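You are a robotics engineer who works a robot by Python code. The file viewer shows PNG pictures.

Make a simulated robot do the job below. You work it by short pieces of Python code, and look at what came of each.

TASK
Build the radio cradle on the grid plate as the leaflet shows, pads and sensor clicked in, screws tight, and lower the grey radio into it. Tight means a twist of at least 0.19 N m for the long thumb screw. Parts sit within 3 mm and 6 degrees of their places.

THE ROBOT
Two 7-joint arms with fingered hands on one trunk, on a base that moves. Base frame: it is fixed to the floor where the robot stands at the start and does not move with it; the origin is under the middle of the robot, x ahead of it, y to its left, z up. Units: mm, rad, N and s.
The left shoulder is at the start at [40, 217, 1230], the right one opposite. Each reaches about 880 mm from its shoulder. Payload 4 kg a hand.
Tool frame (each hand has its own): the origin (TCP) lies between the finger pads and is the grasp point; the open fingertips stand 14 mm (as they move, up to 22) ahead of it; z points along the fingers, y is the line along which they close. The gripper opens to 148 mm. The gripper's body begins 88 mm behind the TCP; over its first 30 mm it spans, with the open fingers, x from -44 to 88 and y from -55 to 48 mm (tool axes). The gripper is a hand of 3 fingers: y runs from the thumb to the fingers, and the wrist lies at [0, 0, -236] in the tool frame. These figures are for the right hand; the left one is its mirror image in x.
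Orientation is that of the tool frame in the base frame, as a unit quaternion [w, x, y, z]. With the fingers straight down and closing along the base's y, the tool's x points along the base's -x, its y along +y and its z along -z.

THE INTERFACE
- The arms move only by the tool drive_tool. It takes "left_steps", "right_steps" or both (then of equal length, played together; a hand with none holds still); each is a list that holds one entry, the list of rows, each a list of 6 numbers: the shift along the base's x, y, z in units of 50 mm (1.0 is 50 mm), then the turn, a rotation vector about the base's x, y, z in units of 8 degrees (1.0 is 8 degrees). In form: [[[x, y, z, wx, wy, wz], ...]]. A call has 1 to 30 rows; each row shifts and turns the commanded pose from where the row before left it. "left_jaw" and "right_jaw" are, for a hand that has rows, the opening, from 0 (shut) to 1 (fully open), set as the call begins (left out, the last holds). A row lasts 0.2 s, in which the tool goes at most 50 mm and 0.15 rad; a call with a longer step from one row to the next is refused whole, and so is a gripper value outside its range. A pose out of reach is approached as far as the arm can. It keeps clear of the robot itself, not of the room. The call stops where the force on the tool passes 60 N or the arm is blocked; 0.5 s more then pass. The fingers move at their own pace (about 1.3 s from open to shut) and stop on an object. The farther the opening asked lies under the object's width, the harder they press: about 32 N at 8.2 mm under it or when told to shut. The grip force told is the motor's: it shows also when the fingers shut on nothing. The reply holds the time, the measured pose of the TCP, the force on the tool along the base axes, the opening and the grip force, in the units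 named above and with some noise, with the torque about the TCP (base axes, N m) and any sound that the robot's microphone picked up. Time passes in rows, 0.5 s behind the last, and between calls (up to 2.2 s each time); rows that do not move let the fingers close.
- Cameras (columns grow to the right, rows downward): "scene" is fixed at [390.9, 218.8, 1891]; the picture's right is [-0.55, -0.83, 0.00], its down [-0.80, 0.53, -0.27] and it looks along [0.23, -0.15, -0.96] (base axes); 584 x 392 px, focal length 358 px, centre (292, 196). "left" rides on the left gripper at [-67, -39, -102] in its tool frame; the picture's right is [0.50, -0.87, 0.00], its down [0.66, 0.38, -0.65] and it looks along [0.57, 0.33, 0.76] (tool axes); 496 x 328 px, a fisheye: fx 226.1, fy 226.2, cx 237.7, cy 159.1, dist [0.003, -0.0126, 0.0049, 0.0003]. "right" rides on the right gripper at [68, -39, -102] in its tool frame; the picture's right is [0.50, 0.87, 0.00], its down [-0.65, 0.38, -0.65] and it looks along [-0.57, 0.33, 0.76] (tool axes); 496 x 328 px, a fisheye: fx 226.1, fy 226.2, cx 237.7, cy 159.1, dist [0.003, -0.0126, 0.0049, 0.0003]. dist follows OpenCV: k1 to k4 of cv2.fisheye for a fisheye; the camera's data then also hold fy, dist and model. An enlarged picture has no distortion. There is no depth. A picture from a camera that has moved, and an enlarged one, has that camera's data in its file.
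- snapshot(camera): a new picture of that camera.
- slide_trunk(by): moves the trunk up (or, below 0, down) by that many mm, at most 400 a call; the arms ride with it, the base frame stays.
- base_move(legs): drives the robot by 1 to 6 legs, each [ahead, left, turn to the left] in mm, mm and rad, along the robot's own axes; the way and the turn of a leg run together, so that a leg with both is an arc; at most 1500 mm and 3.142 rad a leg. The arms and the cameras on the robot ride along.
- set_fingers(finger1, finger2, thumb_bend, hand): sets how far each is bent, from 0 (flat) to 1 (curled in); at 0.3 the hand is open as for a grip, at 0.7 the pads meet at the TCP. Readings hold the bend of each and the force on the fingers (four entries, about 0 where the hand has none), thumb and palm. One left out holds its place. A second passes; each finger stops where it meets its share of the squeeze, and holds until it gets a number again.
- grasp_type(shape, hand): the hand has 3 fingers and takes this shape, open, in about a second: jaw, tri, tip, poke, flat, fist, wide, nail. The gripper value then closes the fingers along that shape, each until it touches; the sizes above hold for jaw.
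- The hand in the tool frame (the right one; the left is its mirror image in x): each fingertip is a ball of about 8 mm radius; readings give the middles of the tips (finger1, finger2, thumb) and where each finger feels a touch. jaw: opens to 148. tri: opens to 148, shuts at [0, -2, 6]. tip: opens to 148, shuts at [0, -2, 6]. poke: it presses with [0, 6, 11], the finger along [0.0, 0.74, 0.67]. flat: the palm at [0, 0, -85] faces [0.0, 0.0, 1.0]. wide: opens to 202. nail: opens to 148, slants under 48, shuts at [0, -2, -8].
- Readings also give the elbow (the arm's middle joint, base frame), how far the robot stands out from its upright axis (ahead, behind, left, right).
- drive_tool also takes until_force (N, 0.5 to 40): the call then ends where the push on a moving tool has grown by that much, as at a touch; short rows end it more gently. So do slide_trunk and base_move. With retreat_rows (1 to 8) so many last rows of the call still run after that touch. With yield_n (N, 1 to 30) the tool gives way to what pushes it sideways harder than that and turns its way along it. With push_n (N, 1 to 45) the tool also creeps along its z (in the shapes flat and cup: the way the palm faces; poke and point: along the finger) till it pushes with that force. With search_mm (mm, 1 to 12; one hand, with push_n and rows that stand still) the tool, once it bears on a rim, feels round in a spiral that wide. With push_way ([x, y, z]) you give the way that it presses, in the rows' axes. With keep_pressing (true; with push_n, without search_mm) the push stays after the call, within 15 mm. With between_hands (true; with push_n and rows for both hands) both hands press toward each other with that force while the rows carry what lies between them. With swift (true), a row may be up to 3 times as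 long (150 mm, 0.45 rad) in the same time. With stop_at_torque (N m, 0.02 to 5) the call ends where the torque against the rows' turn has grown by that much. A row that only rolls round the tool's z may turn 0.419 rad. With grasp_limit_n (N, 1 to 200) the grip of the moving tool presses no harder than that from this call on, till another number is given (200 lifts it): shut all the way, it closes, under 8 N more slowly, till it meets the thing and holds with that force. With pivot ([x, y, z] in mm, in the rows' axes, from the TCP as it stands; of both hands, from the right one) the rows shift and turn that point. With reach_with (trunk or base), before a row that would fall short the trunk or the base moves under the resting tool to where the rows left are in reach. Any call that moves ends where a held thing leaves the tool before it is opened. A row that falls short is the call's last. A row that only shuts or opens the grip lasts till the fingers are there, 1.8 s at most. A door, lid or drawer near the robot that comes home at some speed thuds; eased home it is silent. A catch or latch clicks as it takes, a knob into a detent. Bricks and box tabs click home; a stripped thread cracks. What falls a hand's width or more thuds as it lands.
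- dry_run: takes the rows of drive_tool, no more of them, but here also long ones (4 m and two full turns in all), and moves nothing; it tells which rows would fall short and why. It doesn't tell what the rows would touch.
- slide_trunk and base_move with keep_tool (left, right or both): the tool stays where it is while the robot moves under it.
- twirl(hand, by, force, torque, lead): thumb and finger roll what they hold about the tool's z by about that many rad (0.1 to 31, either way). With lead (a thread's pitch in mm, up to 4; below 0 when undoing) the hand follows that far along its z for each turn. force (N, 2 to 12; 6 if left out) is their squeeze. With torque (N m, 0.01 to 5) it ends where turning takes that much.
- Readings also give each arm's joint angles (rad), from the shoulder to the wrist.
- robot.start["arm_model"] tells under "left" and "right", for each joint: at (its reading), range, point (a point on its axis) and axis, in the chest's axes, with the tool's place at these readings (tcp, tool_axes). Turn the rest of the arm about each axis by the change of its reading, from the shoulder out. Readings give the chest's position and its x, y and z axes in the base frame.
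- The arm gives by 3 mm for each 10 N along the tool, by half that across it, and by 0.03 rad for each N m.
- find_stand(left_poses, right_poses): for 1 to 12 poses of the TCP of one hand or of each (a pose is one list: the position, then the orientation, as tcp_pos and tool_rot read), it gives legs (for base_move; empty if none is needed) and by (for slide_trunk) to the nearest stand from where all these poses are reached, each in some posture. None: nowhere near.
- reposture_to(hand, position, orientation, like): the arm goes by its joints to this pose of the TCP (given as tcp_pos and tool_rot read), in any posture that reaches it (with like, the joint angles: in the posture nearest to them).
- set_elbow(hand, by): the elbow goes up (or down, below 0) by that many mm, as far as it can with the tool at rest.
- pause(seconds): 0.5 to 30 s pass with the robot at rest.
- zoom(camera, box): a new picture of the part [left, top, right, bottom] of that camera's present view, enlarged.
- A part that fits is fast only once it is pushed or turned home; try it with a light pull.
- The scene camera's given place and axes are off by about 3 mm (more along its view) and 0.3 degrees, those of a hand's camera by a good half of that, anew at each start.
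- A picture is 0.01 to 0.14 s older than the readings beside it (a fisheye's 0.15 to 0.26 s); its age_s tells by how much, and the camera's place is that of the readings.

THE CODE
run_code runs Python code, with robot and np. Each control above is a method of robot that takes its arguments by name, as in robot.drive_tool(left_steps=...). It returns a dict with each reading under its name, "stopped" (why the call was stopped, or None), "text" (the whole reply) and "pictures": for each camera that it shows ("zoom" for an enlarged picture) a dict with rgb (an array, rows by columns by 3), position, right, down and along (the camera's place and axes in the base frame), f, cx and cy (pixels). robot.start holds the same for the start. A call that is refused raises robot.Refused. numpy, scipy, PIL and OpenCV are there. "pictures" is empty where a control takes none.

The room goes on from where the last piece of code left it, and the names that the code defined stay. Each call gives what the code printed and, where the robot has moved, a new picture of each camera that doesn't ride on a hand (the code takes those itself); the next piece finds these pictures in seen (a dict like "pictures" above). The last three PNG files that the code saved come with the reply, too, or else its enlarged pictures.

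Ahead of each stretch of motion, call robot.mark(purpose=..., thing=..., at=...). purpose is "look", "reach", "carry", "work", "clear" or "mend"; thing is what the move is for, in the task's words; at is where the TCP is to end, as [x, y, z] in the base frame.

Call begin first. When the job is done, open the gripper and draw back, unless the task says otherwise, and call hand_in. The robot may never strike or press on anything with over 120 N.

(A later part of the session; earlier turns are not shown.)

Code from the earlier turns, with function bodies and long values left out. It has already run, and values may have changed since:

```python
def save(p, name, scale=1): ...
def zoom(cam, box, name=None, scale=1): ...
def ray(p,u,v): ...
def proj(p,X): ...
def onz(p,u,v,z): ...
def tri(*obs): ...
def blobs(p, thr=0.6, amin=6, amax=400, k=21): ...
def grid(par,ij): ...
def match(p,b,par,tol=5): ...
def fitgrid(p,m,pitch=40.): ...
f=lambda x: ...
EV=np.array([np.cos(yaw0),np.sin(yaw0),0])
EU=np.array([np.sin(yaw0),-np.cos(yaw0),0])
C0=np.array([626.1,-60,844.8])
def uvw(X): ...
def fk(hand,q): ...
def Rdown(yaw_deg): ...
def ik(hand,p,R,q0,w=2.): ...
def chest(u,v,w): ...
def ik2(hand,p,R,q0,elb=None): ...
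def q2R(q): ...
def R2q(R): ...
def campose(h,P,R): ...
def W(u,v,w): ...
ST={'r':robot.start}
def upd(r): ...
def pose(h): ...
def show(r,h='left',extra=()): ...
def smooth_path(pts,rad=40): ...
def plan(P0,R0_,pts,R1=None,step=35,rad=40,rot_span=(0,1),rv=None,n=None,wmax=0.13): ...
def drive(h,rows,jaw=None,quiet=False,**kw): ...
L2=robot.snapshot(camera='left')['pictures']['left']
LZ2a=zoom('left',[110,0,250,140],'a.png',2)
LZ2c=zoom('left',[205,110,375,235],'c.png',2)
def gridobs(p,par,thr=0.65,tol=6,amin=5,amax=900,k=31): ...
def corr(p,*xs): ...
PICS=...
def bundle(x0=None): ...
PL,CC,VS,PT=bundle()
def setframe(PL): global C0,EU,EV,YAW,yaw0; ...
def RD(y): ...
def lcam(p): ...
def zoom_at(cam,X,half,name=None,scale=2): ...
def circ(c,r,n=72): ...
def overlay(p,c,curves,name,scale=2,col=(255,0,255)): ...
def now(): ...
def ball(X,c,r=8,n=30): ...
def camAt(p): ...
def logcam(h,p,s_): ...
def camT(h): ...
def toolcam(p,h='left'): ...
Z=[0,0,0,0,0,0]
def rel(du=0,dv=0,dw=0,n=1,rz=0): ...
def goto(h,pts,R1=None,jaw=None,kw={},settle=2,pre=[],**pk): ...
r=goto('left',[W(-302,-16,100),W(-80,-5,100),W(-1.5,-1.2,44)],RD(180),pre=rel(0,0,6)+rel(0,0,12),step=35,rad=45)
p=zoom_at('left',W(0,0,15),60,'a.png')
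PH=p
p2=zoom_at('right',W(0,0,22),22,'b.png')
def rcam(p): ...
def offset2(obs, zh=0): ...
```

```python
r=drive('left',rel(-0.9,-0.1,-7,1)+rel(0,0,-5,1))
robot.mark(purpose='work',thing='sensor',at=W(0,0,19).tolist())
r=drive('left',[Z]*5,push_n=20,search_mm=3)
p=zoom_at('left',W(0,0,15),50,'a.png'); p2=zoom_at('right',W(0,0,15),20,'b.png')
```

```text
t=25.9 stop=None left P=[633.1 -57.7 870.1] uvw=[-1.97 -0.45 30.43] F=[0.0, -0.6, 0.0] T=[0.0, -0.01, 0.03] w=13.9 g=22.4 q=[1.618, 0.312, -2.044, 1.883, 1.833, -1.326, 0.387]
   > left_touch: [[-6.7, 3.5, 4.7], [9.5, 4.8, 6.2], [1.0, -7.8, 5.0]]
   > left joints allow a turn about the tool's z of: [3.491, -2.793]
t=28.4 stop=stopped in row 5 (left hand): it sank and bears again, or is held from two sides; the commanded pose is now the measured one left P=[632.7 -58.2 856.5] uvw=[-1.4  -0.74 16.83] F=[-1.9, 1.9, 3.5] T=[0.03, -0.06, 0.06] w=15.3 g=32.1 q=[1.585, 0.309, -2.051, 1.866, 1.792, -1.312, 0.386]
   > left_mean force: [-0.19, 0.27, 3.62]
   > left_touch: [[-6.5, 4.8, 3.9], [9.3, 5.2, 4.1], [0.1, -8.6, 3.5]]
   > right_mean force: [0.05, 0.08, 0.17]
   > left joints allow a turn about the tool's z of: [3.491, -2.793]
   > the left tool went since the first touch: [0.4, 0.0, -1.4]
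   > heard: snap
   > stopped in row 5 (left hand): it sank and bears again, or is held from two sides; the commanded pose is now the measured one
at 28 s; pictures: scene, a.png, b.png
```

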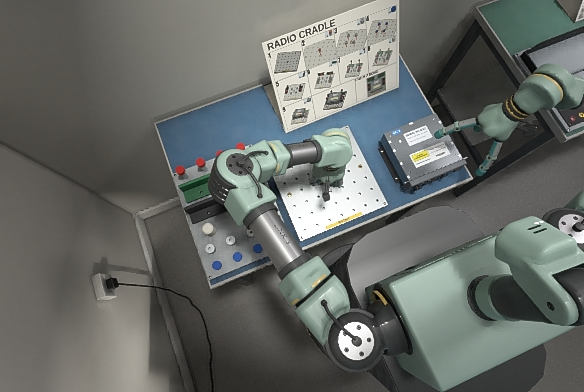

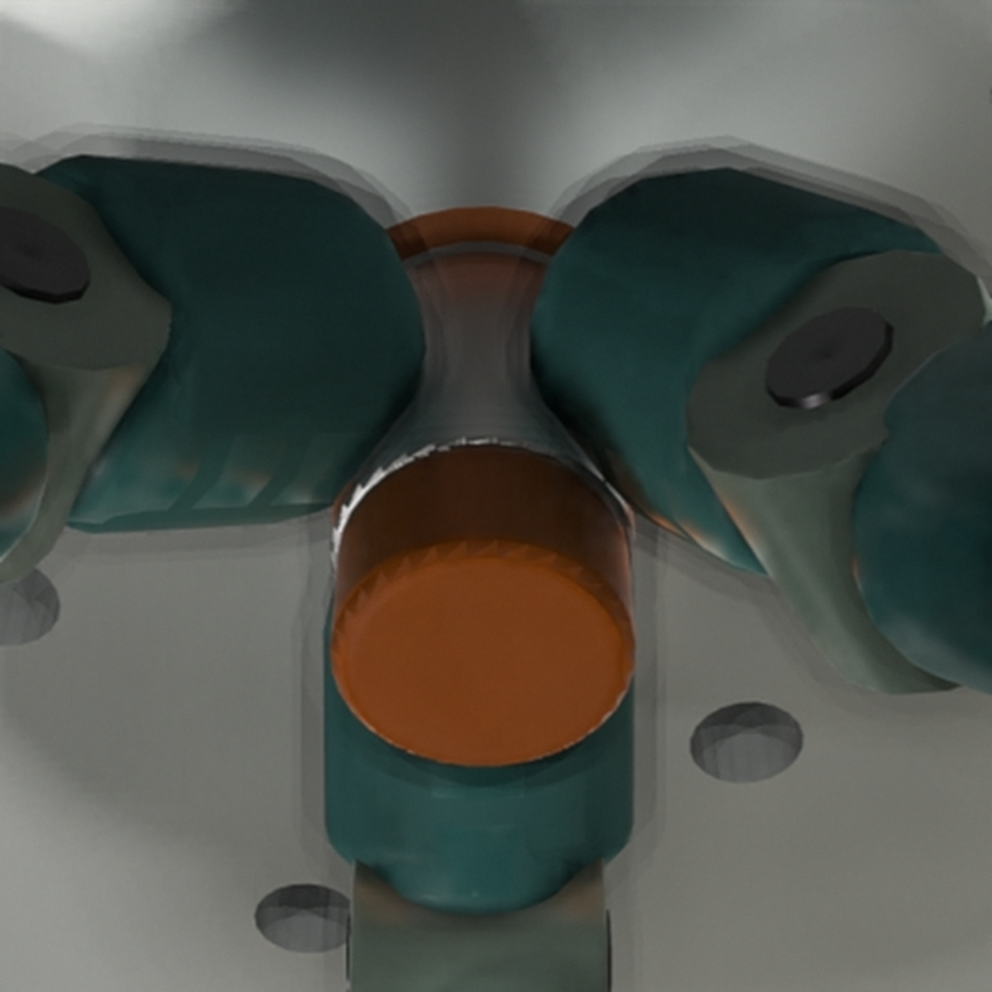

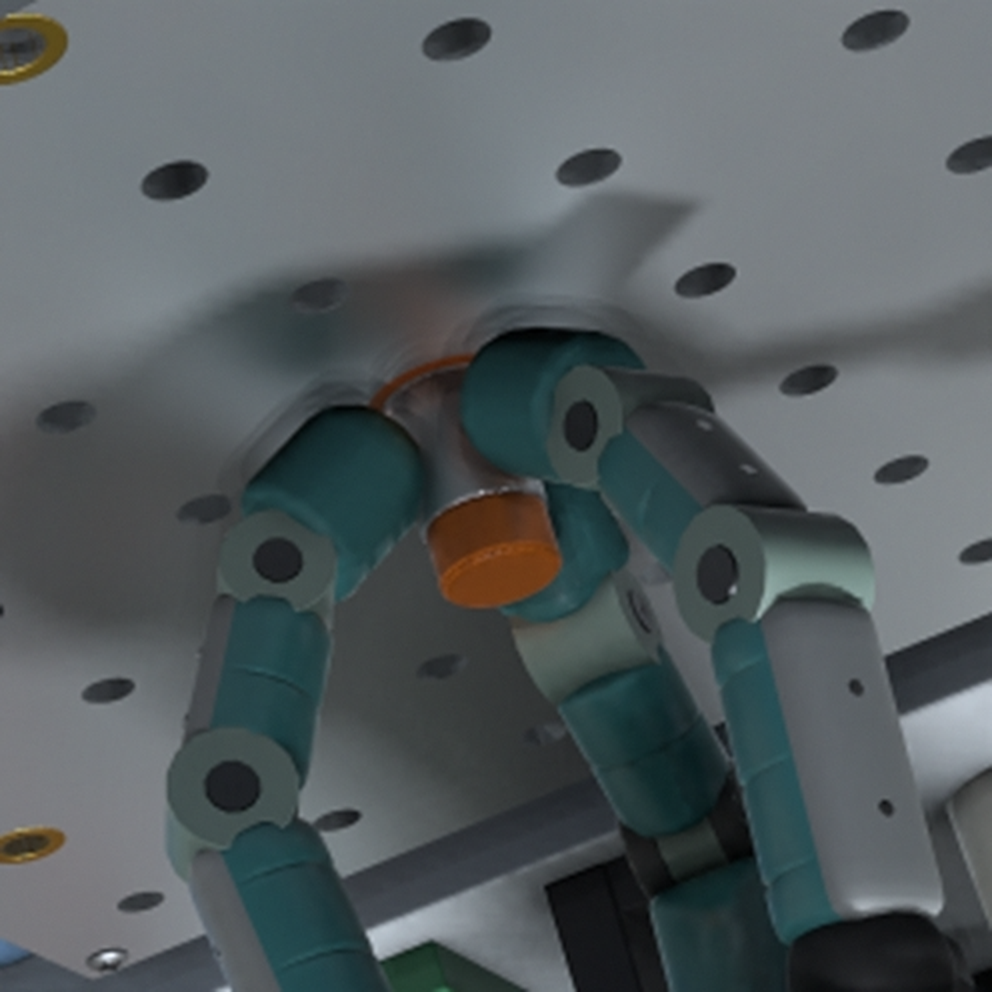

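```python
r=drive('left',rel(0,0,2.8,2)+[Z]*3)
```

```text
t=29.5 stop=None left P=[632.6 -58.3 857. ] uvw=[-1.28 -0.82 17.33] F=[-0.6, 0.3, -5.0] T=[-0.01, -0.01, 0.04] w=14.9 g=31.8 q=[1.587, 0.309, -2.053, 1.868, 1.792, -1.312, 0.389]
   > left_mean force: [-0.79, 0.52, -3.81]
   > left_touch: [[-6.5, 4.3, 4.3], [8.9, 4.6, 5.5], [0.7, -7.8, 5.0]]
   > right_mean force: [0.11, -0.23, -0.31]
   > left joints allow a turn about the tool's z of: [3.491, -2.793]
at 30 s; pictures: scene
```

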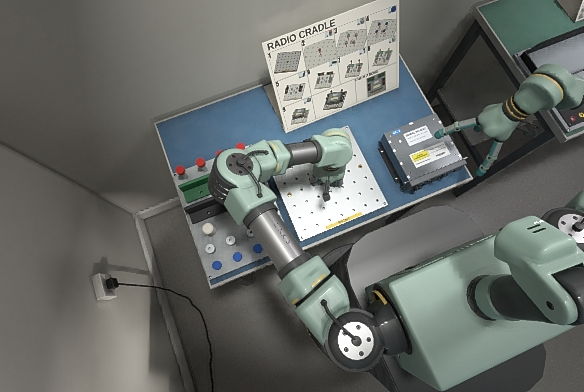

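```python
DIRS={'f1':np.array([-.866,.5,0]),'f2':np.array([.866,.5,0]),'th':np.array([0,-1.,0])}
def onfinger(ct,px,f,off=10.5):
    e=DIRS[f]; n=np.cross(e,[0,0,1.]); n*=np.sign(n@ct['position'])
    o,d=ray(ct,px[0]/2,px[1]/2); X=o+d*(off-o@n)/(d@n); return np.array([X@e,X[2]])
CC['left'][0]+=1.2
cf=toolcam(L2)
print('open  r=82',[onfinger(cf,q,'f1') for q in [(188,176),(158,275),(215,560)]],[onfinger(cf,q,'th') for q in [(754,174),(778,272),(712,560)]])
print('r=33/44.6',[onfinger(cf,q,'f1') for q in [(317,215),(221,278),(215,560)]],[onfinger(cf,q,'th') for q in [(639,219),(765,272)]])
ch=toolcam(PH); print('r=13',onfinger(ch,(133,517),'f1'),onfinger(ch,(771,597),'th'))
Lf=robot.snapshot(camera='left')['pictures']['left']; save(Lf,'a.png',2)
c=corr(LZ2a,CC['left'],VS['L2'])
for nm,a,b,z in [('sp3',(841,297),(979,297),25.5),('pad2',(431,190),(566,236),9.8),('post1',(544,820),(682,835),42)]:
    X=[onz(c,q[0]/2,q[1]/2,C0[2]+z) for q in (a,b)]; print(nm,np.linalg.norm(X[0]-X[1]))
c=corr(LZ2c,CC['left'],VS['L2']); X=[onz(c,q[0]/2,q[1]/2,C0[2]+68.6) for q in ((359,618),(447,618))]; print('screw',np.linalg.norm(X[0]-X[1]))
```

```text
open  r=82 [array([ 79.5 , -17.06]), array([ 68.17, -47.73]), array([ 41.42, -87.9 ])] [array([ 79.17, -15.9 ]), array([ 67.16, -46.24]), array([ 39.74, -87.04])]
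r=33/44.6 [array([ 47.67, -10.71]), array([ 57.71, -42.06]), array([ 41.42, -87.9 ])] [array([ 49.44, -14.14]), array([ 65.09, -44.94])]
r=13 [ 31.91 -10.16] [ 25.24 -13.89]
sp3 26.31084400135325
pad2 25.607512736591676
post1 32.85120275095056
screw 26.085002026355028
at 30 s; pictures: a.png
```

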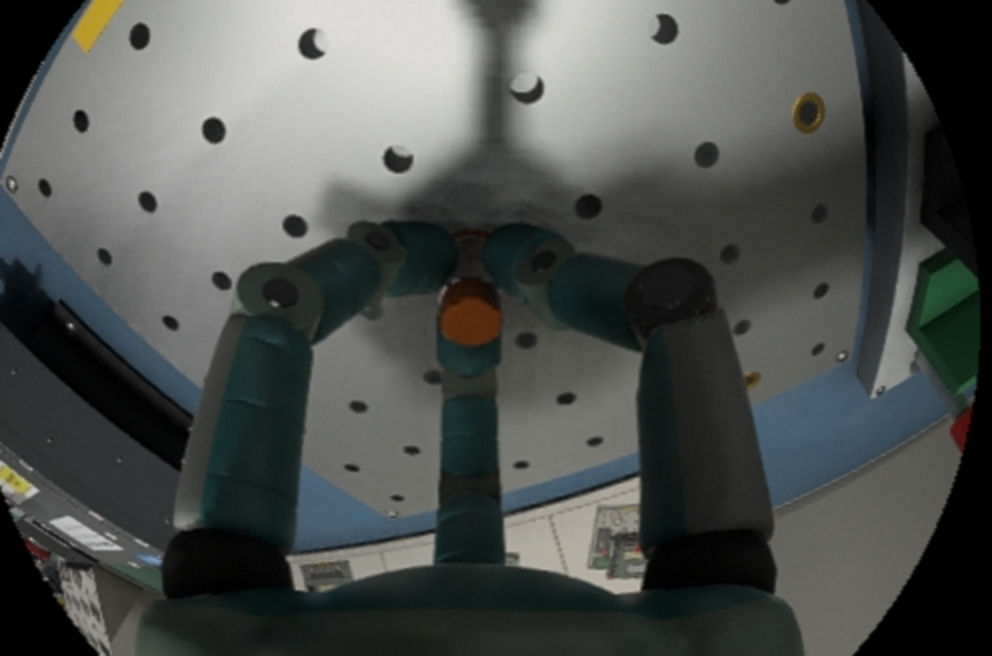

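```python
CC['left'][0]-=1.2
CP={n:corr(p,CC[c],VS[v]) for n,(p,c,v) in PICS.items()}
CC['left'][0]+=1.2
def T2(**kw):
    X,e=tri(*[(CP[k],q[0]/2,q[1]/2) for k,q in kw.items()]); return uvw(X),round(max(e),2)
print('blk2 base front right top',T2(LZ2b=(276,669),LZ1=(384,529),SZt=(560,393)))
print('blk2 base front left top',T2(LZ2b=(701,458),LZ1=(720,461),SZt=(377,464)))
print('blk2 inner corner right',T2(LZ2b=(324,768),LZ1=(406,576),LZ2c=(344,146)))
print('blk2 wall top front right',T2(LZ2b=(346,858),LZ1=(421,704),LZ2c=(368,246)))
print('blk2 wall top back right',T2(LZ2b=(357,881),LZ1=(425,717),LZ2c=(381,268)))
print('blk1 wall top front left',T2(LZ2b=(276,896),LZ1=(362,716),LZ2c=(294,287)))
print('blk1 wall top back left',T2(LZ2b=(288,910),LZ1=(368,728),LZ2c=(305,303)))
print('blk1 wall top back right',T2(LZ1=(57,779),SZt=(741,221),RZt=(207,543)))
print('grn2 wall top front right',T2(LZ2c=(486,421),LZ1=(477,777)))
print('grn2 wall top back right',T2(LZ2c=(496,440),LZ1=(480,787),SZt=(475,198)))
print('grn1 wall top front left',T2(LZ2c=(391,460),LZ1=(403,792)))
print('grn1 wall top back left',T2(LZ2c=(400,476),LZ1=(406,801),SZt=(521,181)))
print('grn1 wall top back right',T2(LZ2c=(93,593),SZt=(691,117)))
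print('grn1 base front left top',T2(LZ2c=(318,285),SZt=(562,271)))
print('grn1 inner corner left',T2(LZ2c=(369,373),SZt=(540,215)))
```

```text
blk2 base front right top (array([-310.82,   22.05,   12.44]), 0.97)
blk2 base front left top (array([-421.51,   25.05,   10.28]), 1.19)
blk2 inner corner right (array([-310.21,   55.76,   10.74]), 0.28)
blk2 wall top front right (array([-310.02,   56.96,   57.37]), 0.34)
blk2 wall top back right (array([-309.96,   63.67,   58.58]), 0.43)
blk1 wall top front left (array([-289.51,   58.91,   57.06]), 0.47)
blk1 wall top back left (array([-290.5 ,   62.89,   59.45]), 0.35)
blk1 wall top back right (array([-178.28,   62.63,   59.02]), 1.02)
grn2 wall top front right (array([-314.23,  128.89,   51.15]), 0.19)
grn2 wall top back right (array([-313.72,  137.39,   50.92]), 0.68)
grn1 wall top front left (array([-286.55,  128.16,   52.7 ]), 0.18)
grn1 wall top back left (array([-285.83,  136.31,   52.18]), 0.63)
grn1 wall top back right (array([-182.39,  136.73,   50.74]), 0.25)
grn1 base front left top (array([-284.95,   92.4 ,   10.72]), 0.53)
grn1 inner corner left (array([-285.01,  129.52,   11.59]), 0.26)
at 30 s; pictures: none, as the robot has not moved
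```

```python
POS={'pad1':(-205.9,-118.3),'pad2':(-268.9,-118.3),'pad3':(-331.9,-118.3),'pad4':(-394.9,-118.2),'sp1':(-205.9,-67.9),'sp2':(-268.9,-67.9),'sp3':(-331.9,-67.8),'sp4':(-394.9,-67.7),
'post1':(-219.6,-14.9),'post2':(-379.9,-15.0),'scr1':(-205.9,174.7),'scr2':(-268.7,174.5),'scr3':(-331.6,174.5),'scr4':(-394.3,174.3)}
OB={}
for k,(u,v) in POS.items():
    r_,h={'pad':(13,10),'sp':(13,25.5),'post':(16.5,46),'scr':(13,69)}[k[:-1]]; OB[k]=[('c',u,v,r_,h)]
def bracket(kind,u,v,ang):
    Lh,b0,w0,w1,H=(56,-16,18.5,29.5,59) if kind=='blk' else (52,-14,23,31.5,52)
    return [('b',u,v,ang,-Lh,Lh,b0,w1,11.5),('b',u,v,ang,-Lh,Lh,w0,w1,H)]
POS.update(blk1=(-234.1,37.7),blk2=(-365.7,37.7),grn1=(-234.0,105.8),grn2=(-365.7,105.8))
for k in('blk1','blk2','grn1','grn2'): OB[k]=bracket(k[:3],*POS[k],0)
OB['sens']=[('c',0,0,9,29)]
def finger_pts(rt):
    dip=(np.interp(rt,[8,13,33,82],[27,32,48,80]),np.interp(rt,[8,33,82],[-10,-11,-17]))
    pip=(np.interp(rt,[8,13,33,82],[48,50,58,68]),np.interp(rt,[8,13,33,82],[-37,-38,-42,-47]))
    ch=[(rt+1.5,5,9.5),(*dip,10.5),(*pip,12.5),(41,-88,13)]; out=[]
    for a,b in zip(ch[:-1],ch[1:]):
        for t in np.linspace(0,1,6): out.append(np.array(a)*(1-t)+np.array(b)*t)
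    return np.array(out)
def hand_spheres(u,v,w,yaw,width):
    R=Rdown(yaw); out=[]
    for f,e in DIRS.items():
        for r_,z,rad in finger_pts(width/2+8.2):
            d=R@(e*r_+np.array([0,0,z])); out.append((u-d[1],v+d[0],w+d[2],rad))
    return np.array(out)
def clearance(S,skip=()):
    best=(1e9,None)
    for k,obs in OB.items():
        if k in skip: continue
        for o in obs:
            if o[0]=='c': dh=np.maximum(np.hypot(S[:,0]-o[1],S[:,1]-o[2])-o[3],0); dz=np.maximum(S[:,2]-o[4],0)
            else:
                a=np.radians(o[3]); x=(S[:,0]-o[1])*np.cos(a)+(S[:,1]-o[2])*np.sin(a); y=-(S[:,0]-o[1])*np.sin(a)+(S[:,1]-o[2])*np.cos(a)
                dh=np.hypot(np.maximum(np.maximum(o[4]-x,x-o[5]),0),np.maximum(np.maximum(o[6]-y,y-o[7]),0)); dz=np.maximum(S[:,2]-o[8],0)
            d=(np.hypot(dh,dz)-S[:,3]).min()
            if d<best[0]: best=(round(d,1),k)
    return best
def scan(u,v,w,width,skip=(),yaws=range(120,241,15)):
    return ' '.join(f"{y}:{clearance(hand_spheres(u,v,w,y,width),skip)[0]:.0f}" for y in yaws)
gone=[]
for k in('sp1','sp2','sp3','sp4'):
    gone.append(k); print(k,scan(*POS[k],22,42,gone))
for t in((40,40),(-40,40),(40,-40),(-40,-40)): print(t,scan(*t,21,42))
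```

```text
sp1 120:-11 135:0 150:0 165:2 180:-2 195:-1 210:-11 225:-11 240:-11
sp2 120:7 135:2 150:0 165:-5 180:-2 195:2 210:11 225:14 240:7
sp3 120:-3 135:-6 150:0 165:2 180:-2 195:2 210:11 225:7 240:-3
sp4 120:7 135:2 150:0 165:-1 180:-11 195:-11 210:-11 225:0 240:7
(40, 40) 120:-2 135:9 150:21 165:30 180:21 195:9 210:-2 225:-7 240:-2
(-40, 40) 120:21 135:30 150:21 165:9 180:-2 195:-7 210:-2 225:9 240:21
(40, -40) 120:-2 135:-7 150:-2 165:9 180:21 195:30 210:21 225:9 240:-2
(-40, -40) 120:21 135:9 150:-2 165:-7 180:-2 195:9 210:21 225:30 240:21
at 30 s; pictures: none, as the robot has not moved
```

```python
gone=[]
for k in('sp1','sp2','sp3','sp4'):
    gone.append(k); print(k,scan(*POS[k],23,36,gone,range(120,241,10)))
for t in((40,40),(-40,40),(40,-40),(-40,-40)): print(t,scan(*t,22,36,(),range(120,241,10)))
```

```text
sp1 120:-11 130:-4 140:4 150:3 160:4 170:2 180:1 190:2 200:-5 210:-11 220:-11 230:-11 240:-11
sp2 120:9 130:6 140:4 150:2 160:-3 170:-4 180:-1 190:2 200:6 210:12 220:18 230:13 240:9
sp3 120:-2 130:-4 140:-3 150:1 160:4 170:2 180:1 190:2 200:6 210:12 220:12 230:4 240:-2
sp4 120:9 130:6 140:4 150:3 160:3 170:-5 180:-11 190:-11 200:-11 210:-11 220:-4 230:4 240:9
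(40, 40) 120:0 130:6 140:14 150:21 160:27 170:27 180:21 190:14 200:6 210:0 220:-4 230:-4 240:0
(-40, 40) 120:21 130:27 140:27 150:21 160:14 170:6 180:0 190:-4 200:-4 210:0 220:6 230:14 240:21
(40, -40) 120:0 130:-4 140:-4 150:0 160:6 170:14 180:21 190:27 200:27 210:21 220:14 230:6 240:0
(-40, -40) 120:21 130:14 140:6 150:0 160:-4 170:-4 180:0 190:6 200:14 210:21 220:27 230:27 240:21
at 30 s; pictures: none, as the robot has not moved
```

```python
OFF=np.array([-1.2,-0.1])
def WT(uv,w): return W(uv[0]+OFF[0],uv[1]+OFF[1],w)
def J(mm): return mm/148
robot.mark(purpose='clear',thing='sensor',at=W(0,0,45).tolist())
r=drive('left',[Z],jaw=J(36),quiet=True)
robot.mark(purpose='reach',thing='spacer 1',at=WT(POS['sp1'],23).tolist())
r=goto('left',[W(-1,-1,85),WT(POS['sp1'],85),WT(POS['sp1'],46)],RD(160),pre=rel(0,0,12),rot_span=(.1,.85),rad=35)
def pickview(k,top,rad,name='a.png'):
    X=W(*POS[k],top); p=zoom_at('left',X,55); ct=toolcam(p); P,R=pose('left'); logcam('left',p,ST['r'])
    h=P[2]-X[2]
    overlay(p,ct,[circ([0,0,h],rad,40),[0,0,h]],name); return p,ct,h
p,ct,h=pickview('sp1',25.5,13); print(h)
```

```text
t=34.4 stop=None left P=[605.8 159.  889.3] uvw=[-209.58  -68.26   49.63] F=[-0.2, 0.6, -0.5] T=[0.0, 0.0, -0.03] w=35.8 g=0.2 q=[1.667, 0.976, -2.101, 2.267, 1.709, -1.405, -0.188]
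   > left_mean force: [0.14, -0.03, -0.09]
   > right_mean force: [0.24, -0.02, 0.34]
   > left joints allow a turn about the tool's z of: [2.793, -3.142]
24.1302830053113
at 34 s; pictures: scene, a.png
```

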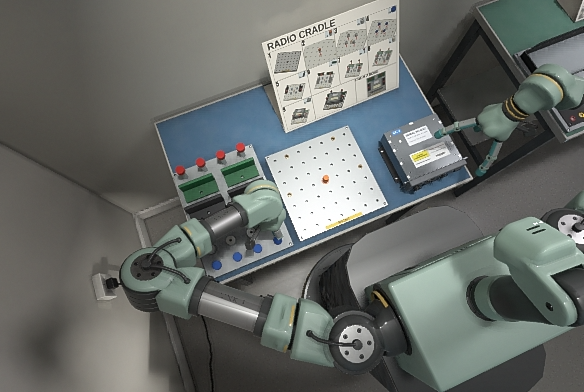

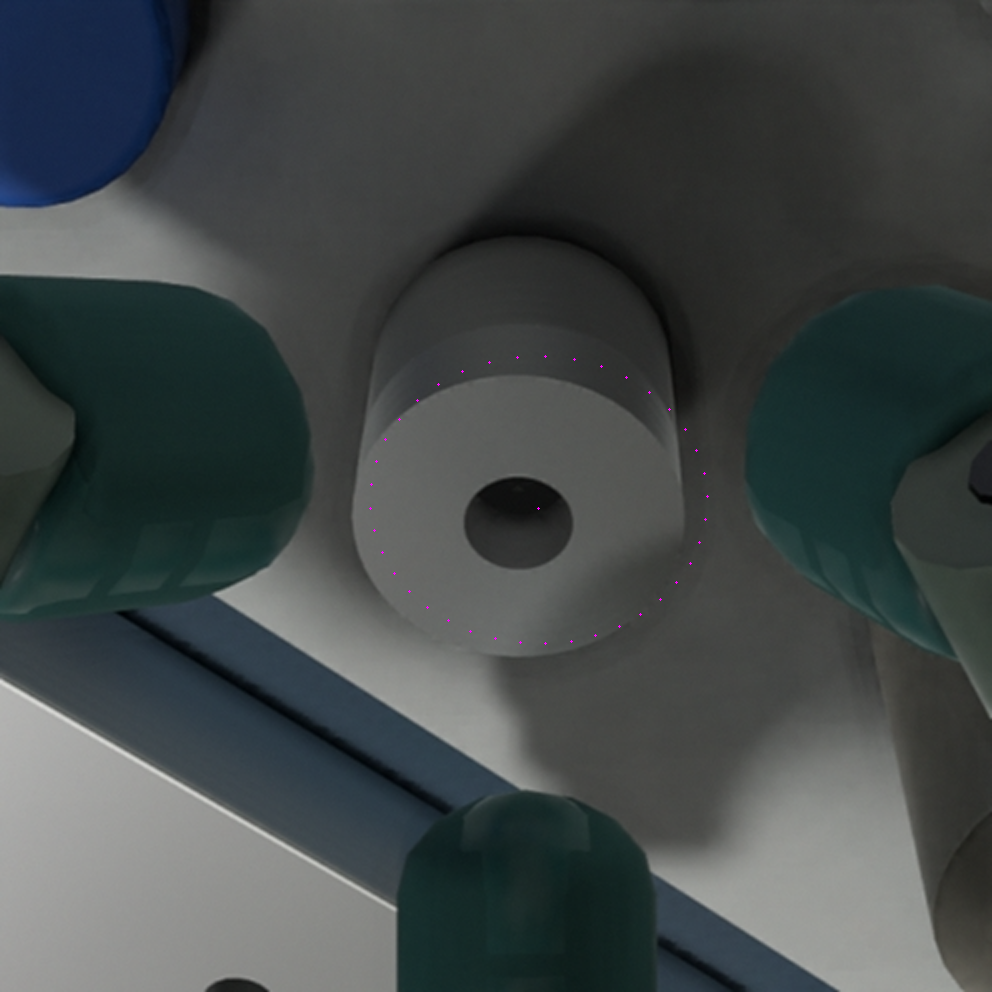

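```python
CC['left'][0]+=0.6
def descend(du,dv,dw):
    return rel(du,dv,dw*.3)+rel(0,0,dw*.35)+rel(0,0,dw*.25)+rel(0,0,dw*.1)
def touch_center():
    t=np.array(ST['r']['left_touch']) if 'left_touch' in ST['r'] else None; f=np.array(ST['r']['left_fingertips'])
    A=np.c_[2*f[:,:2],np.ones(3)]; x=np.linalg.solve(A,(f[:,:2]**2).sum(1)); return x[:2],f[:,2]
r=drive('left',descend(1.8,0.25,-26.3)+[Z])
r=drive('left',[Z]*2,jaw=0); print(touch_center(),r['left_finger forces'])
p=zoom_at('left',W(*POS['sp1'],20),55,'a.png')
```

```text
t=35.6 stop=None left P=[606.4 157.2 861.9] uvw=[-207.93  -67.33   22.23] F=[0.4, -0.5, 0.7] T=[-0.03, -0.01, 0.0] w=35.8 g=0.1 q=[1.59, 0.955, -2.103, 2.231, 1.63, -1.367, -0.19]
   > left joints allow a turn about the tool's z of: [2.793, -3.142]
t=36.9 stop=None left P=[606.7 157.2 861.9] uvw=[-207.99  -67.04   22.23] F=[0.5, -0.1, -0.6] T=[0.0, -0.02, 0.02] w=21.7 g=22.9 q=[1.59, 0.955, -2.103, 2.231, 1.628, -1.367, -0.19]
   > left_mean force: [0.23, 0.01, 0.35]
   > left_touch: [[-11.4, 6.6, 4.9], [11.0, 7.5, 6.2], [0.6, -12.4, 4.7]]
   > right_mean force: [0.02, 0.07, 0.09]
   > left joints allow a turn about the tool's z of: [2.793, -3.142]
(array([ 0.6 , -0.36]), array([5.2, 6.3, 5.3])) [21.9, 23.5, 0.0, 0.0, 23.4, 0.0]
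at 37 s; pictures: scene, a.png
```

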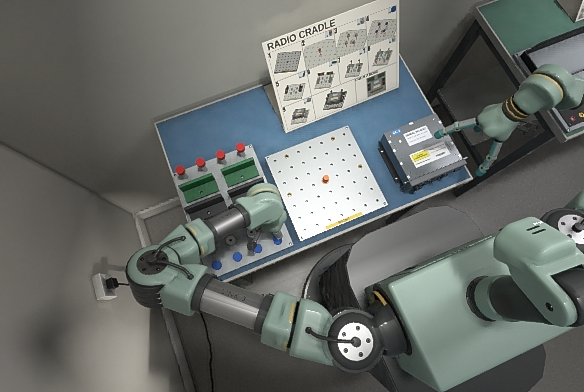

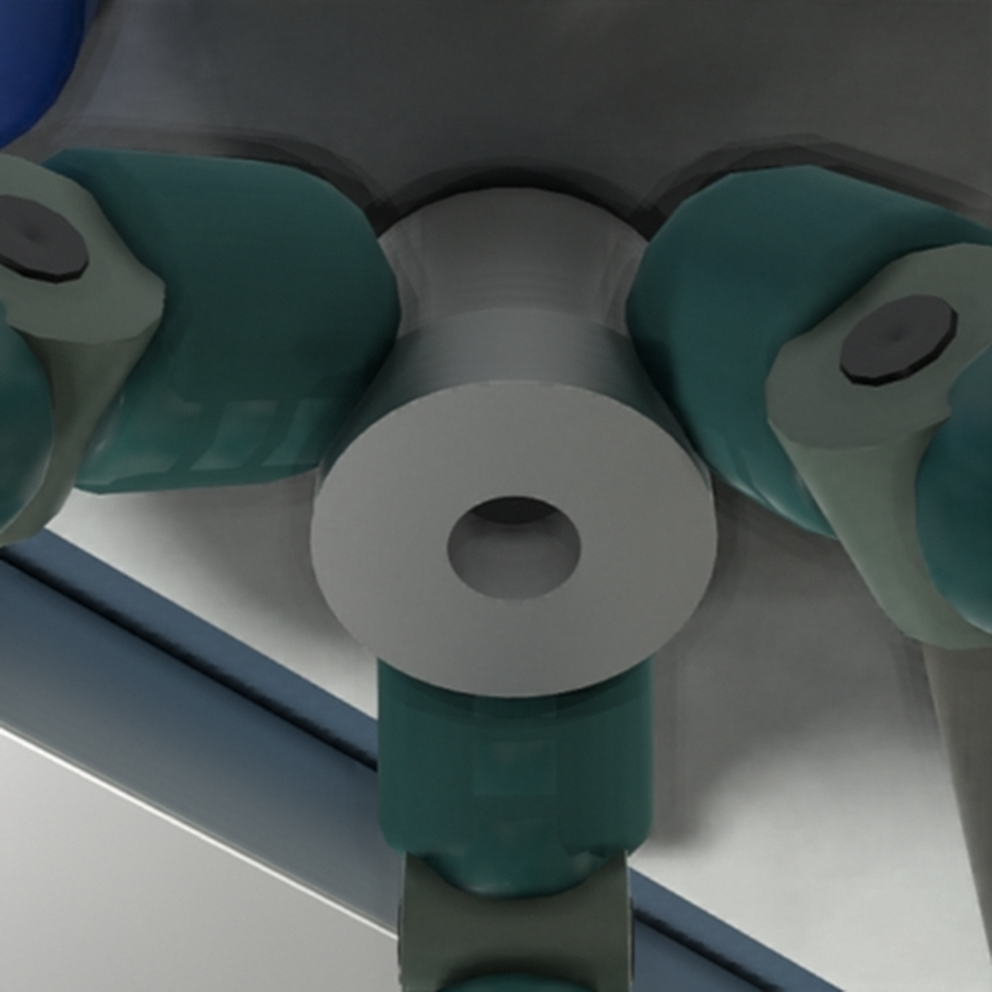

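```python
def carry(thing,uv,yaw,hover,top=80,seat=22):
    P=uvw(pose('left')[0]); robot.mark(purpose='carry',thing=thing,at=WT(uv,seat).tolist())
    return goto('left',[W(P[0],P[1],top),WT(uv,top),WT(uv,hover)],RD(yaw),pre=rel(0,0,6)+rel(0,0,10),rot_span=(.1,.85),rad=35)
def placeview(uv,zc=15,hl=55,hr=22):
    global pl_,pr_
    pl_=zoom_at('left',W(*uv,zc),hl,'a.png'); pr_=zoom_at('right',W(*uv,zc+5),hr,'b.png'); logcam('left',pl_,ST['r'])
r=carry('spacer 1',(40,40),160,44); placeview((40,40))
```

```text
t=40.2 stop=None left P=[ 666.3 -104.9  884.4] uvw=[38.1  41.09 44.73] F=[0.7, -1.0, -0.2] T=[0.0, 0.03, -0.02] w=21.9 g=21.7 q=[1.599, 0.211, -1.965, 1.656, 1.963, -1.398, -0.082]
   > left_mean force: [0.38, -0.45, -0.14]
   > left_touch: [[-11.6, 6.6, 4.9], [10.5, 6.0, 6.2], [1.2, -12.9, 5.2]]
   > right_mean force: [-0.08, 0.25, -0.13]
   > left joints allow a turn about the tool's z of: [3.142, -3.491]
at 40 s; pictures: scene, a.png, b.png
```

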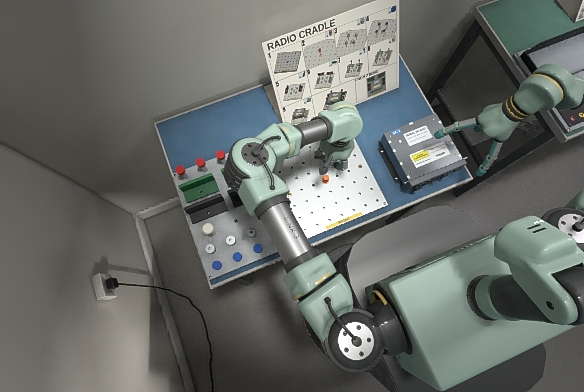

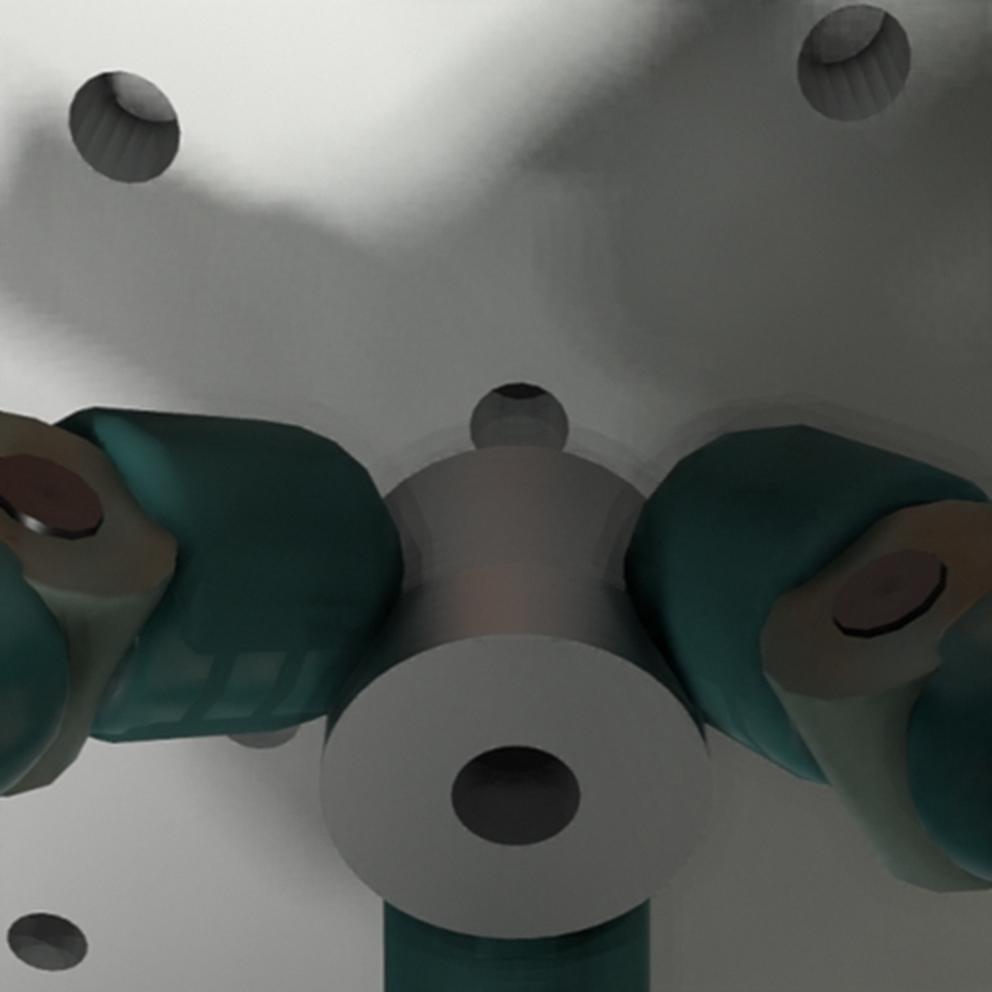

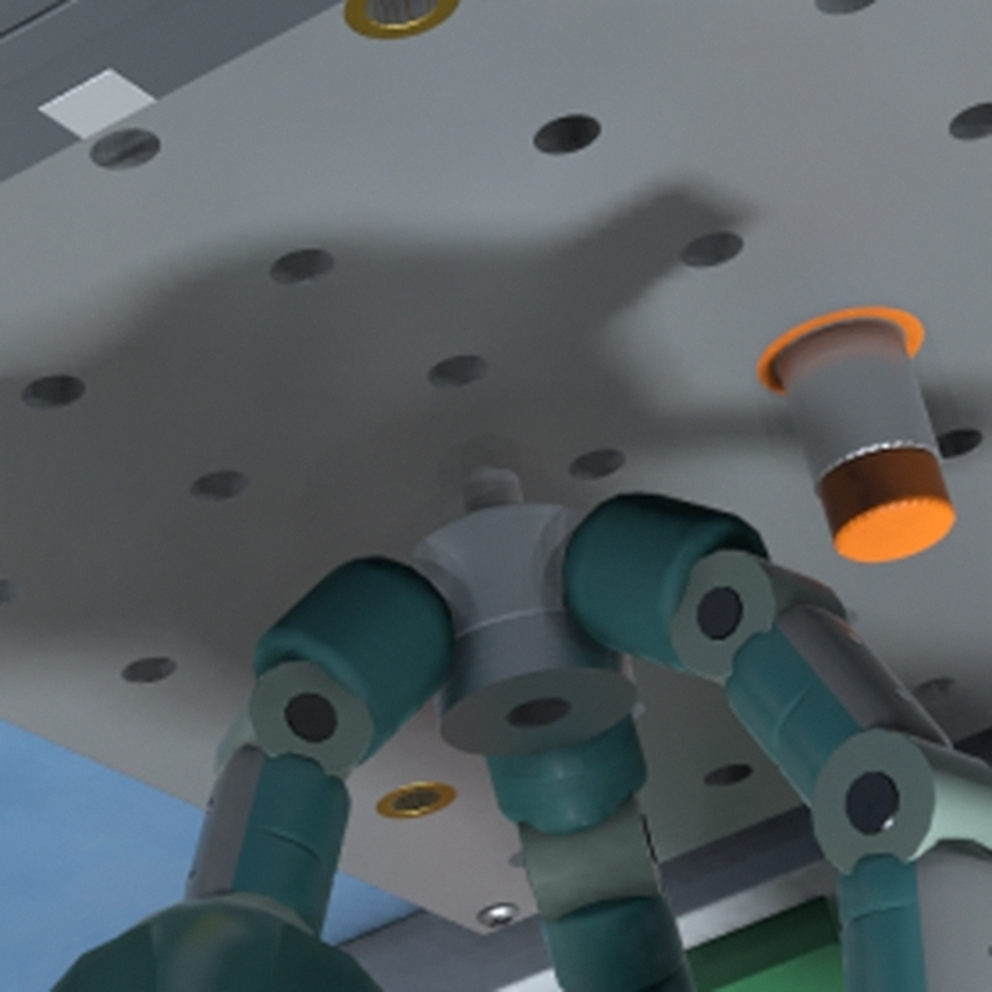

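```python
def meas(hl,ql,hr,qr,zh=0):
    x,hs=offset2([(lcam(pl_),hl,ql),(rcam(pr_),hr,qr)],zh)
    print('offset',x,'heights',hs,'hole at',uvw(onz(lcam(pl_),hl[0]/2,hl[1]/2,C0[2]+zh))[:2],uvw(onz(rcam(pr_),hr[0]/2,hr[1]/2,C0[2]+zh))[:2]); return x
x=meas((519,427),(516,795),(458,370),(539,711))
x2=meas((519,427),(517,540),(458,370),(490,482))
```

```text
offset [-0.18  0.09] heights [50.25 51.31] hole at [38.13 39.86] [41.16 39.84]
offset [-0.59 -0.5 ] heights [19.71 17.56] hole at [38.13 39.86] [41.16 39.84]
at 40 s; pictures: none, as the robot has not moved
```

```python
def insert(thing,uv,x,dw,push=15,seat=22,search=3):
    r=drive('left',rel(-x[0],-x[1],dw*.6)+rel(0,0,dw*.4),quiet=True)
    robot.mark(purpose='work',thing=thing,at=WT(uv,seat).tolist())
    return drive('left',[Z]*5,push_n=push,search_mm=search)
r=insert('spacer 1',(40,40),(-0.4,-0.2),-13)
placeview((40,40),10)
```

```text
t=59.0 stop=None left P=[ 664.5 -103.9  858. ] uvw=[37.46 39.13 18.33] F=[0.5, -5.5, 3.9] T=[-0.08, 0.01, 0.02] w=23.7 g=32.0 q=[1.539, 0.213, -1.97, 1.637, 1.895, -1.374, -0.087]
   > left_mean force: [0.26, 0.65, 4.99]
   > left_touch: [[-11.1, 5.7, 5.0], [11.6, 6.0, 5.4], [0.7, -13.0, 3.6]]
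   > right_mean force: [0.01, 0.1, -0.01]
   > left joints allow a turn about the tool's z of: [2.967, -3.491]
   > the left tool went since the first touch: [-0.6, 1.2, -0.5]
at 59 s; pictures: scene, a.png, b.png
```

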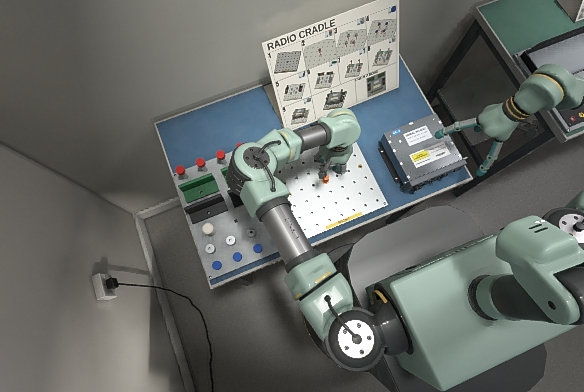

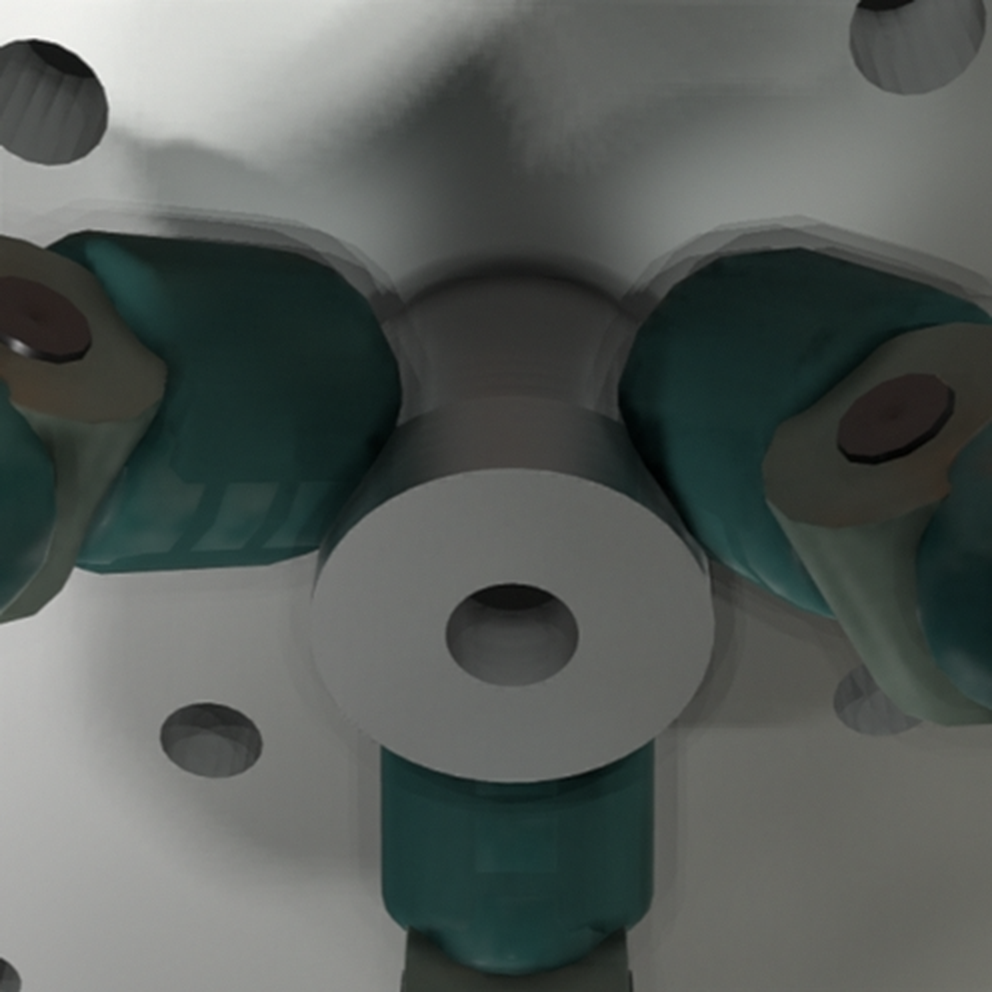

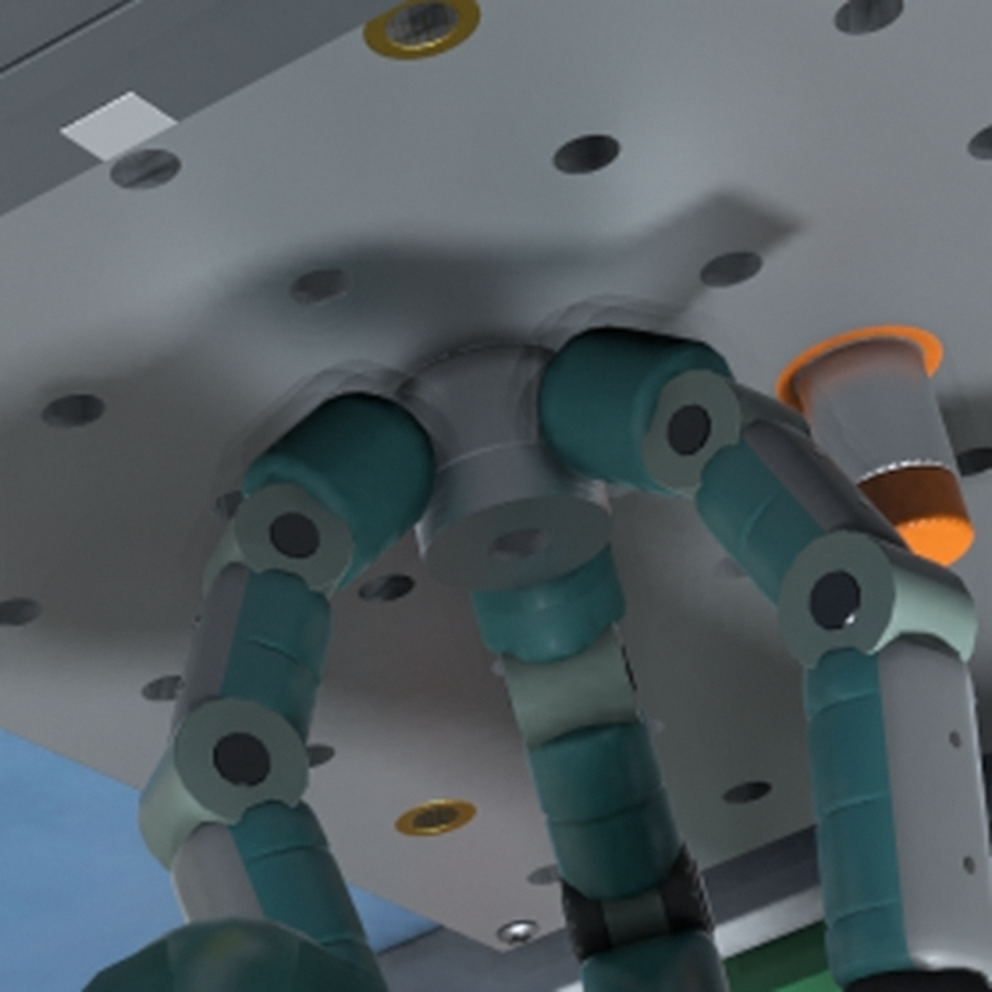

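```python
OB['sp1']=[('c',40,40,13,24)]
def leave_and_reach(thing_done,thing,k,yaw,open_mm,hover,grip_w,top=85,open2=None):
    P=uvw(pose('left')[0])
    robot.mark(purpose='clear',thing=thing_done,at=W(P[0],P[1],P[2]+25).tolist())
    drive('left',[Z],jaw=J(open_mm),quiet=True); P=uvw(pose('left')[0])
    robot.mark(purpose='reach',thing=thing,at=WT(POS[k],grip_w).tolist())
    return goto('left',[W(P[0],P[1],top),WT(POS[k],top),WT(POS[k],hover)],RD(yaw),pre=rel(0,0,12),rot_span=(.1,.85),rad=35,jaw=None if open2 is None else J(open2))
def pickoff(px,ct,h,k):
    X=onz(ct,px[0]/2,px[1]/2,h); P,R=pose('left'); d=R@np.array([X[0],X[1],0]); dv=np.array([d@EU,d@EV])
    dw=np.array(POS[k])+OFF-uvw(P)[:2]; print('vision',dv,'world',dw); return dv
r=leave_and_reach('spacer 1','spacer 2','sp2',220,36,47,23)
p,ct,h=pickview('sp2',25.5,13); print(h)
```

```text
t=65.2 stop=None left P=[617.4 223.9 881.8] uvw=[-275.51  -69.15   42.13] F=[0.0, 0.1, 0.2] T=[0.01, 0.0, 0.0] w=36.4 g=0.0 q=[1.73, 1.131, -2.201, 2.199, 1.712, -1.353, 0.602]
   > left_mean force: [0.13, -0.02, 0.07]
   > right_mean force: [0.07, 0.12, -0.07]
   > left joints allow a turn about the tool's z of: [3.491, -2.443]
16.6302830053113
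at 65 s; pictures: scene, a.png
```

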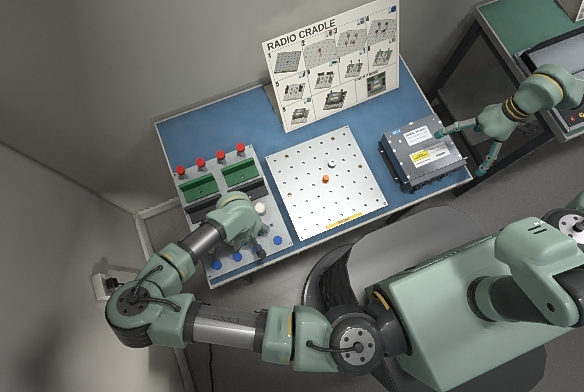

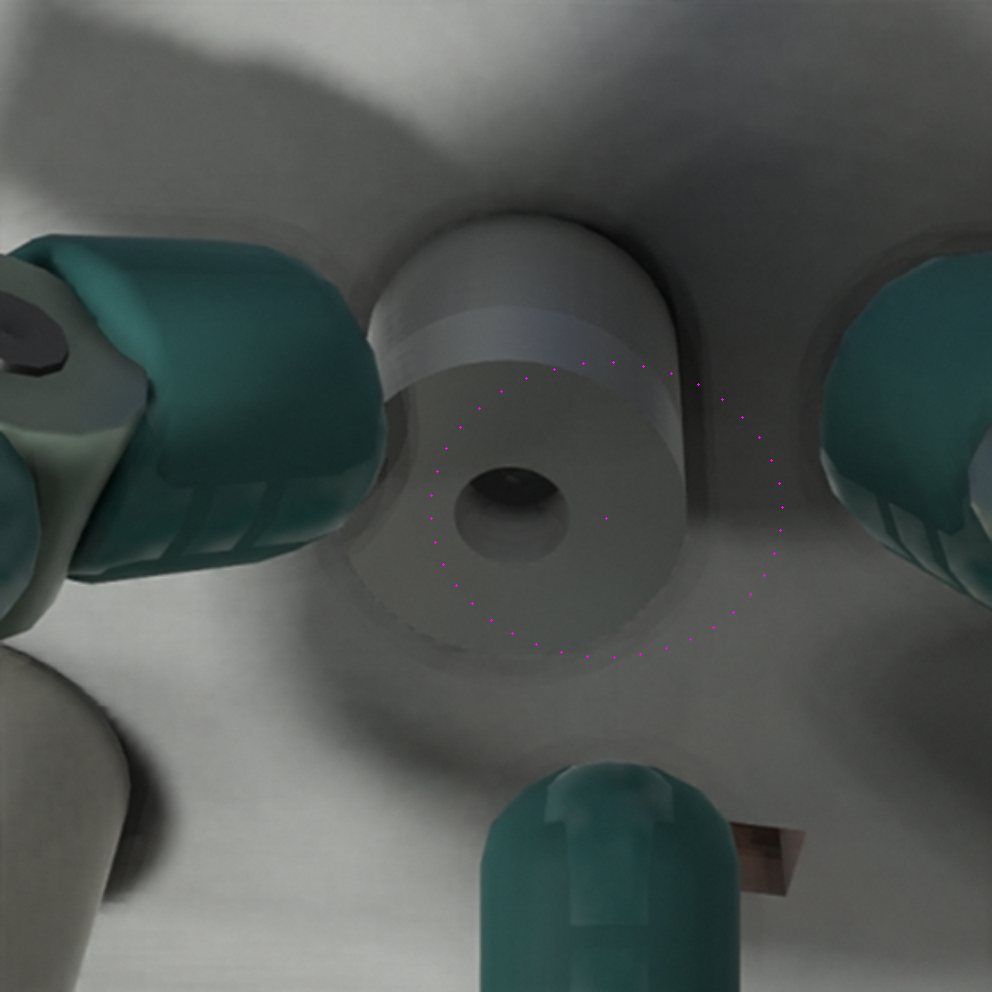

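```python
d=pickoff((511,515),ct,h,'sp2')
p2=zoom_at('right',W(20,20,15),25,'b.png')
```

```text
vision [7.05 0.84] world [5.41 1.15]
at 65 s; pictures: b.png
```

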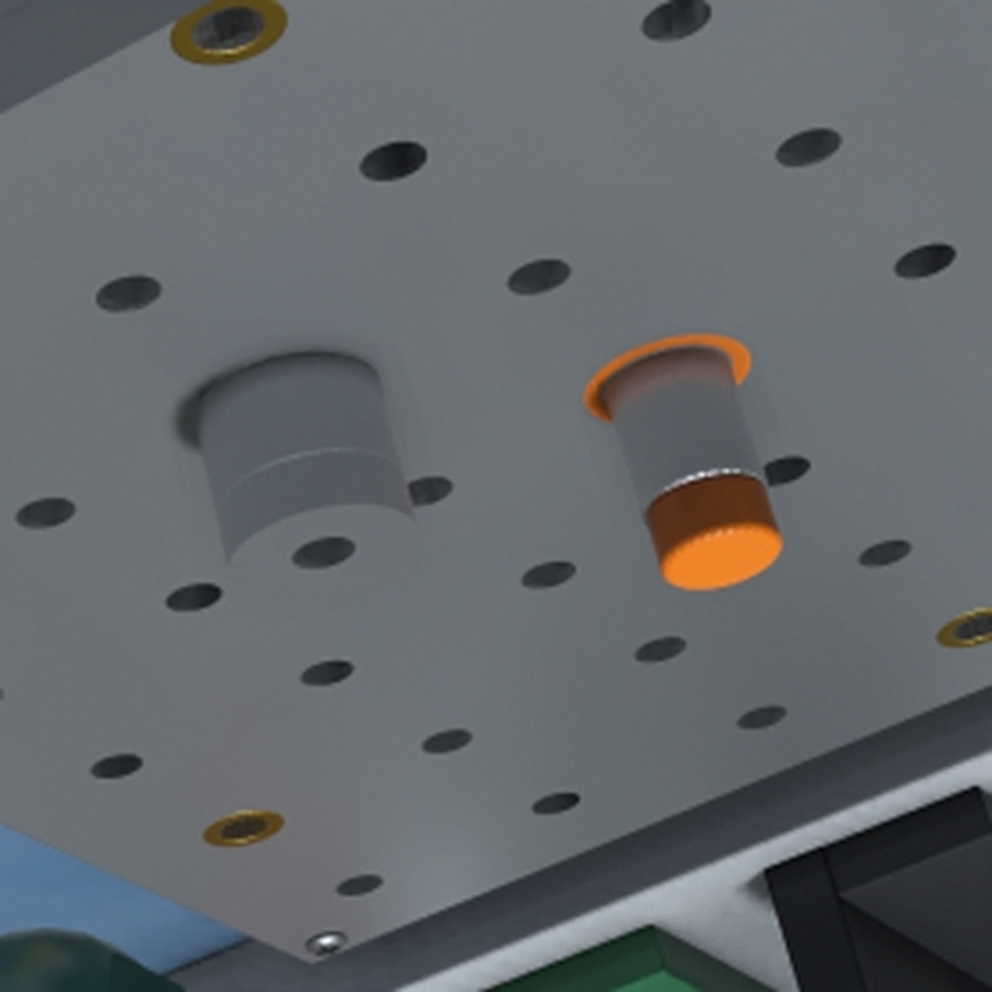

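```python
def grip(thing_uv=None,**kw):
    r=drive('left',[Z]*2,jaw=0,quiet=True,**kw); P=uvw(pose('left')[0])
    print('grip',P,r['left_width'],r['left_finger forces'],r['left_mean force'],touch_center()); return r
r=drive('left',rel(6.8,0.9,-1)+rel(0,0,-8)+rel(0,0,-7)+rel(0,0,-3),quiet=True)
r=grip()
assert 19<r['left_width']<27
r=carry('spacer 2',(-40,40),235,44); placeview((-40,40))
```

```text
grip [-268.75  -70.4    25.33] 21.7 [16.3, 20.5, 0.1, 0.1, 18.3, 0.1] [0.29, -0.11, 0.12] (array([2.02, 0.49]), array([4.2, 6.6, 5.6]))
t=71.8 stop=None left P=[680.4 -26.  885.2] uvw=[-42.04  40.    45.53] F=[-0.2, 0.5, 0.0] T=[0.01, -0.01, -0.02] w=21.8 g=22.4 q=[1.662, 0.394, -2.07, 1.791, 1.904, -1.293, 1.136]
   > left_mean force: [0.05, -0.01, -0.59]
   > left_touch: [[-8.3, 4.5, 5.5], [13.7, 6.4, 7.0], [1.8, -11.5, 6.3]]
   > right_mean force: [0.21, -0.16, 0.12]
   > left joints allow a turn about the tool's z of: [4.363, -2.094]
at 72 s; pictures: scene, a.png, b.png
```

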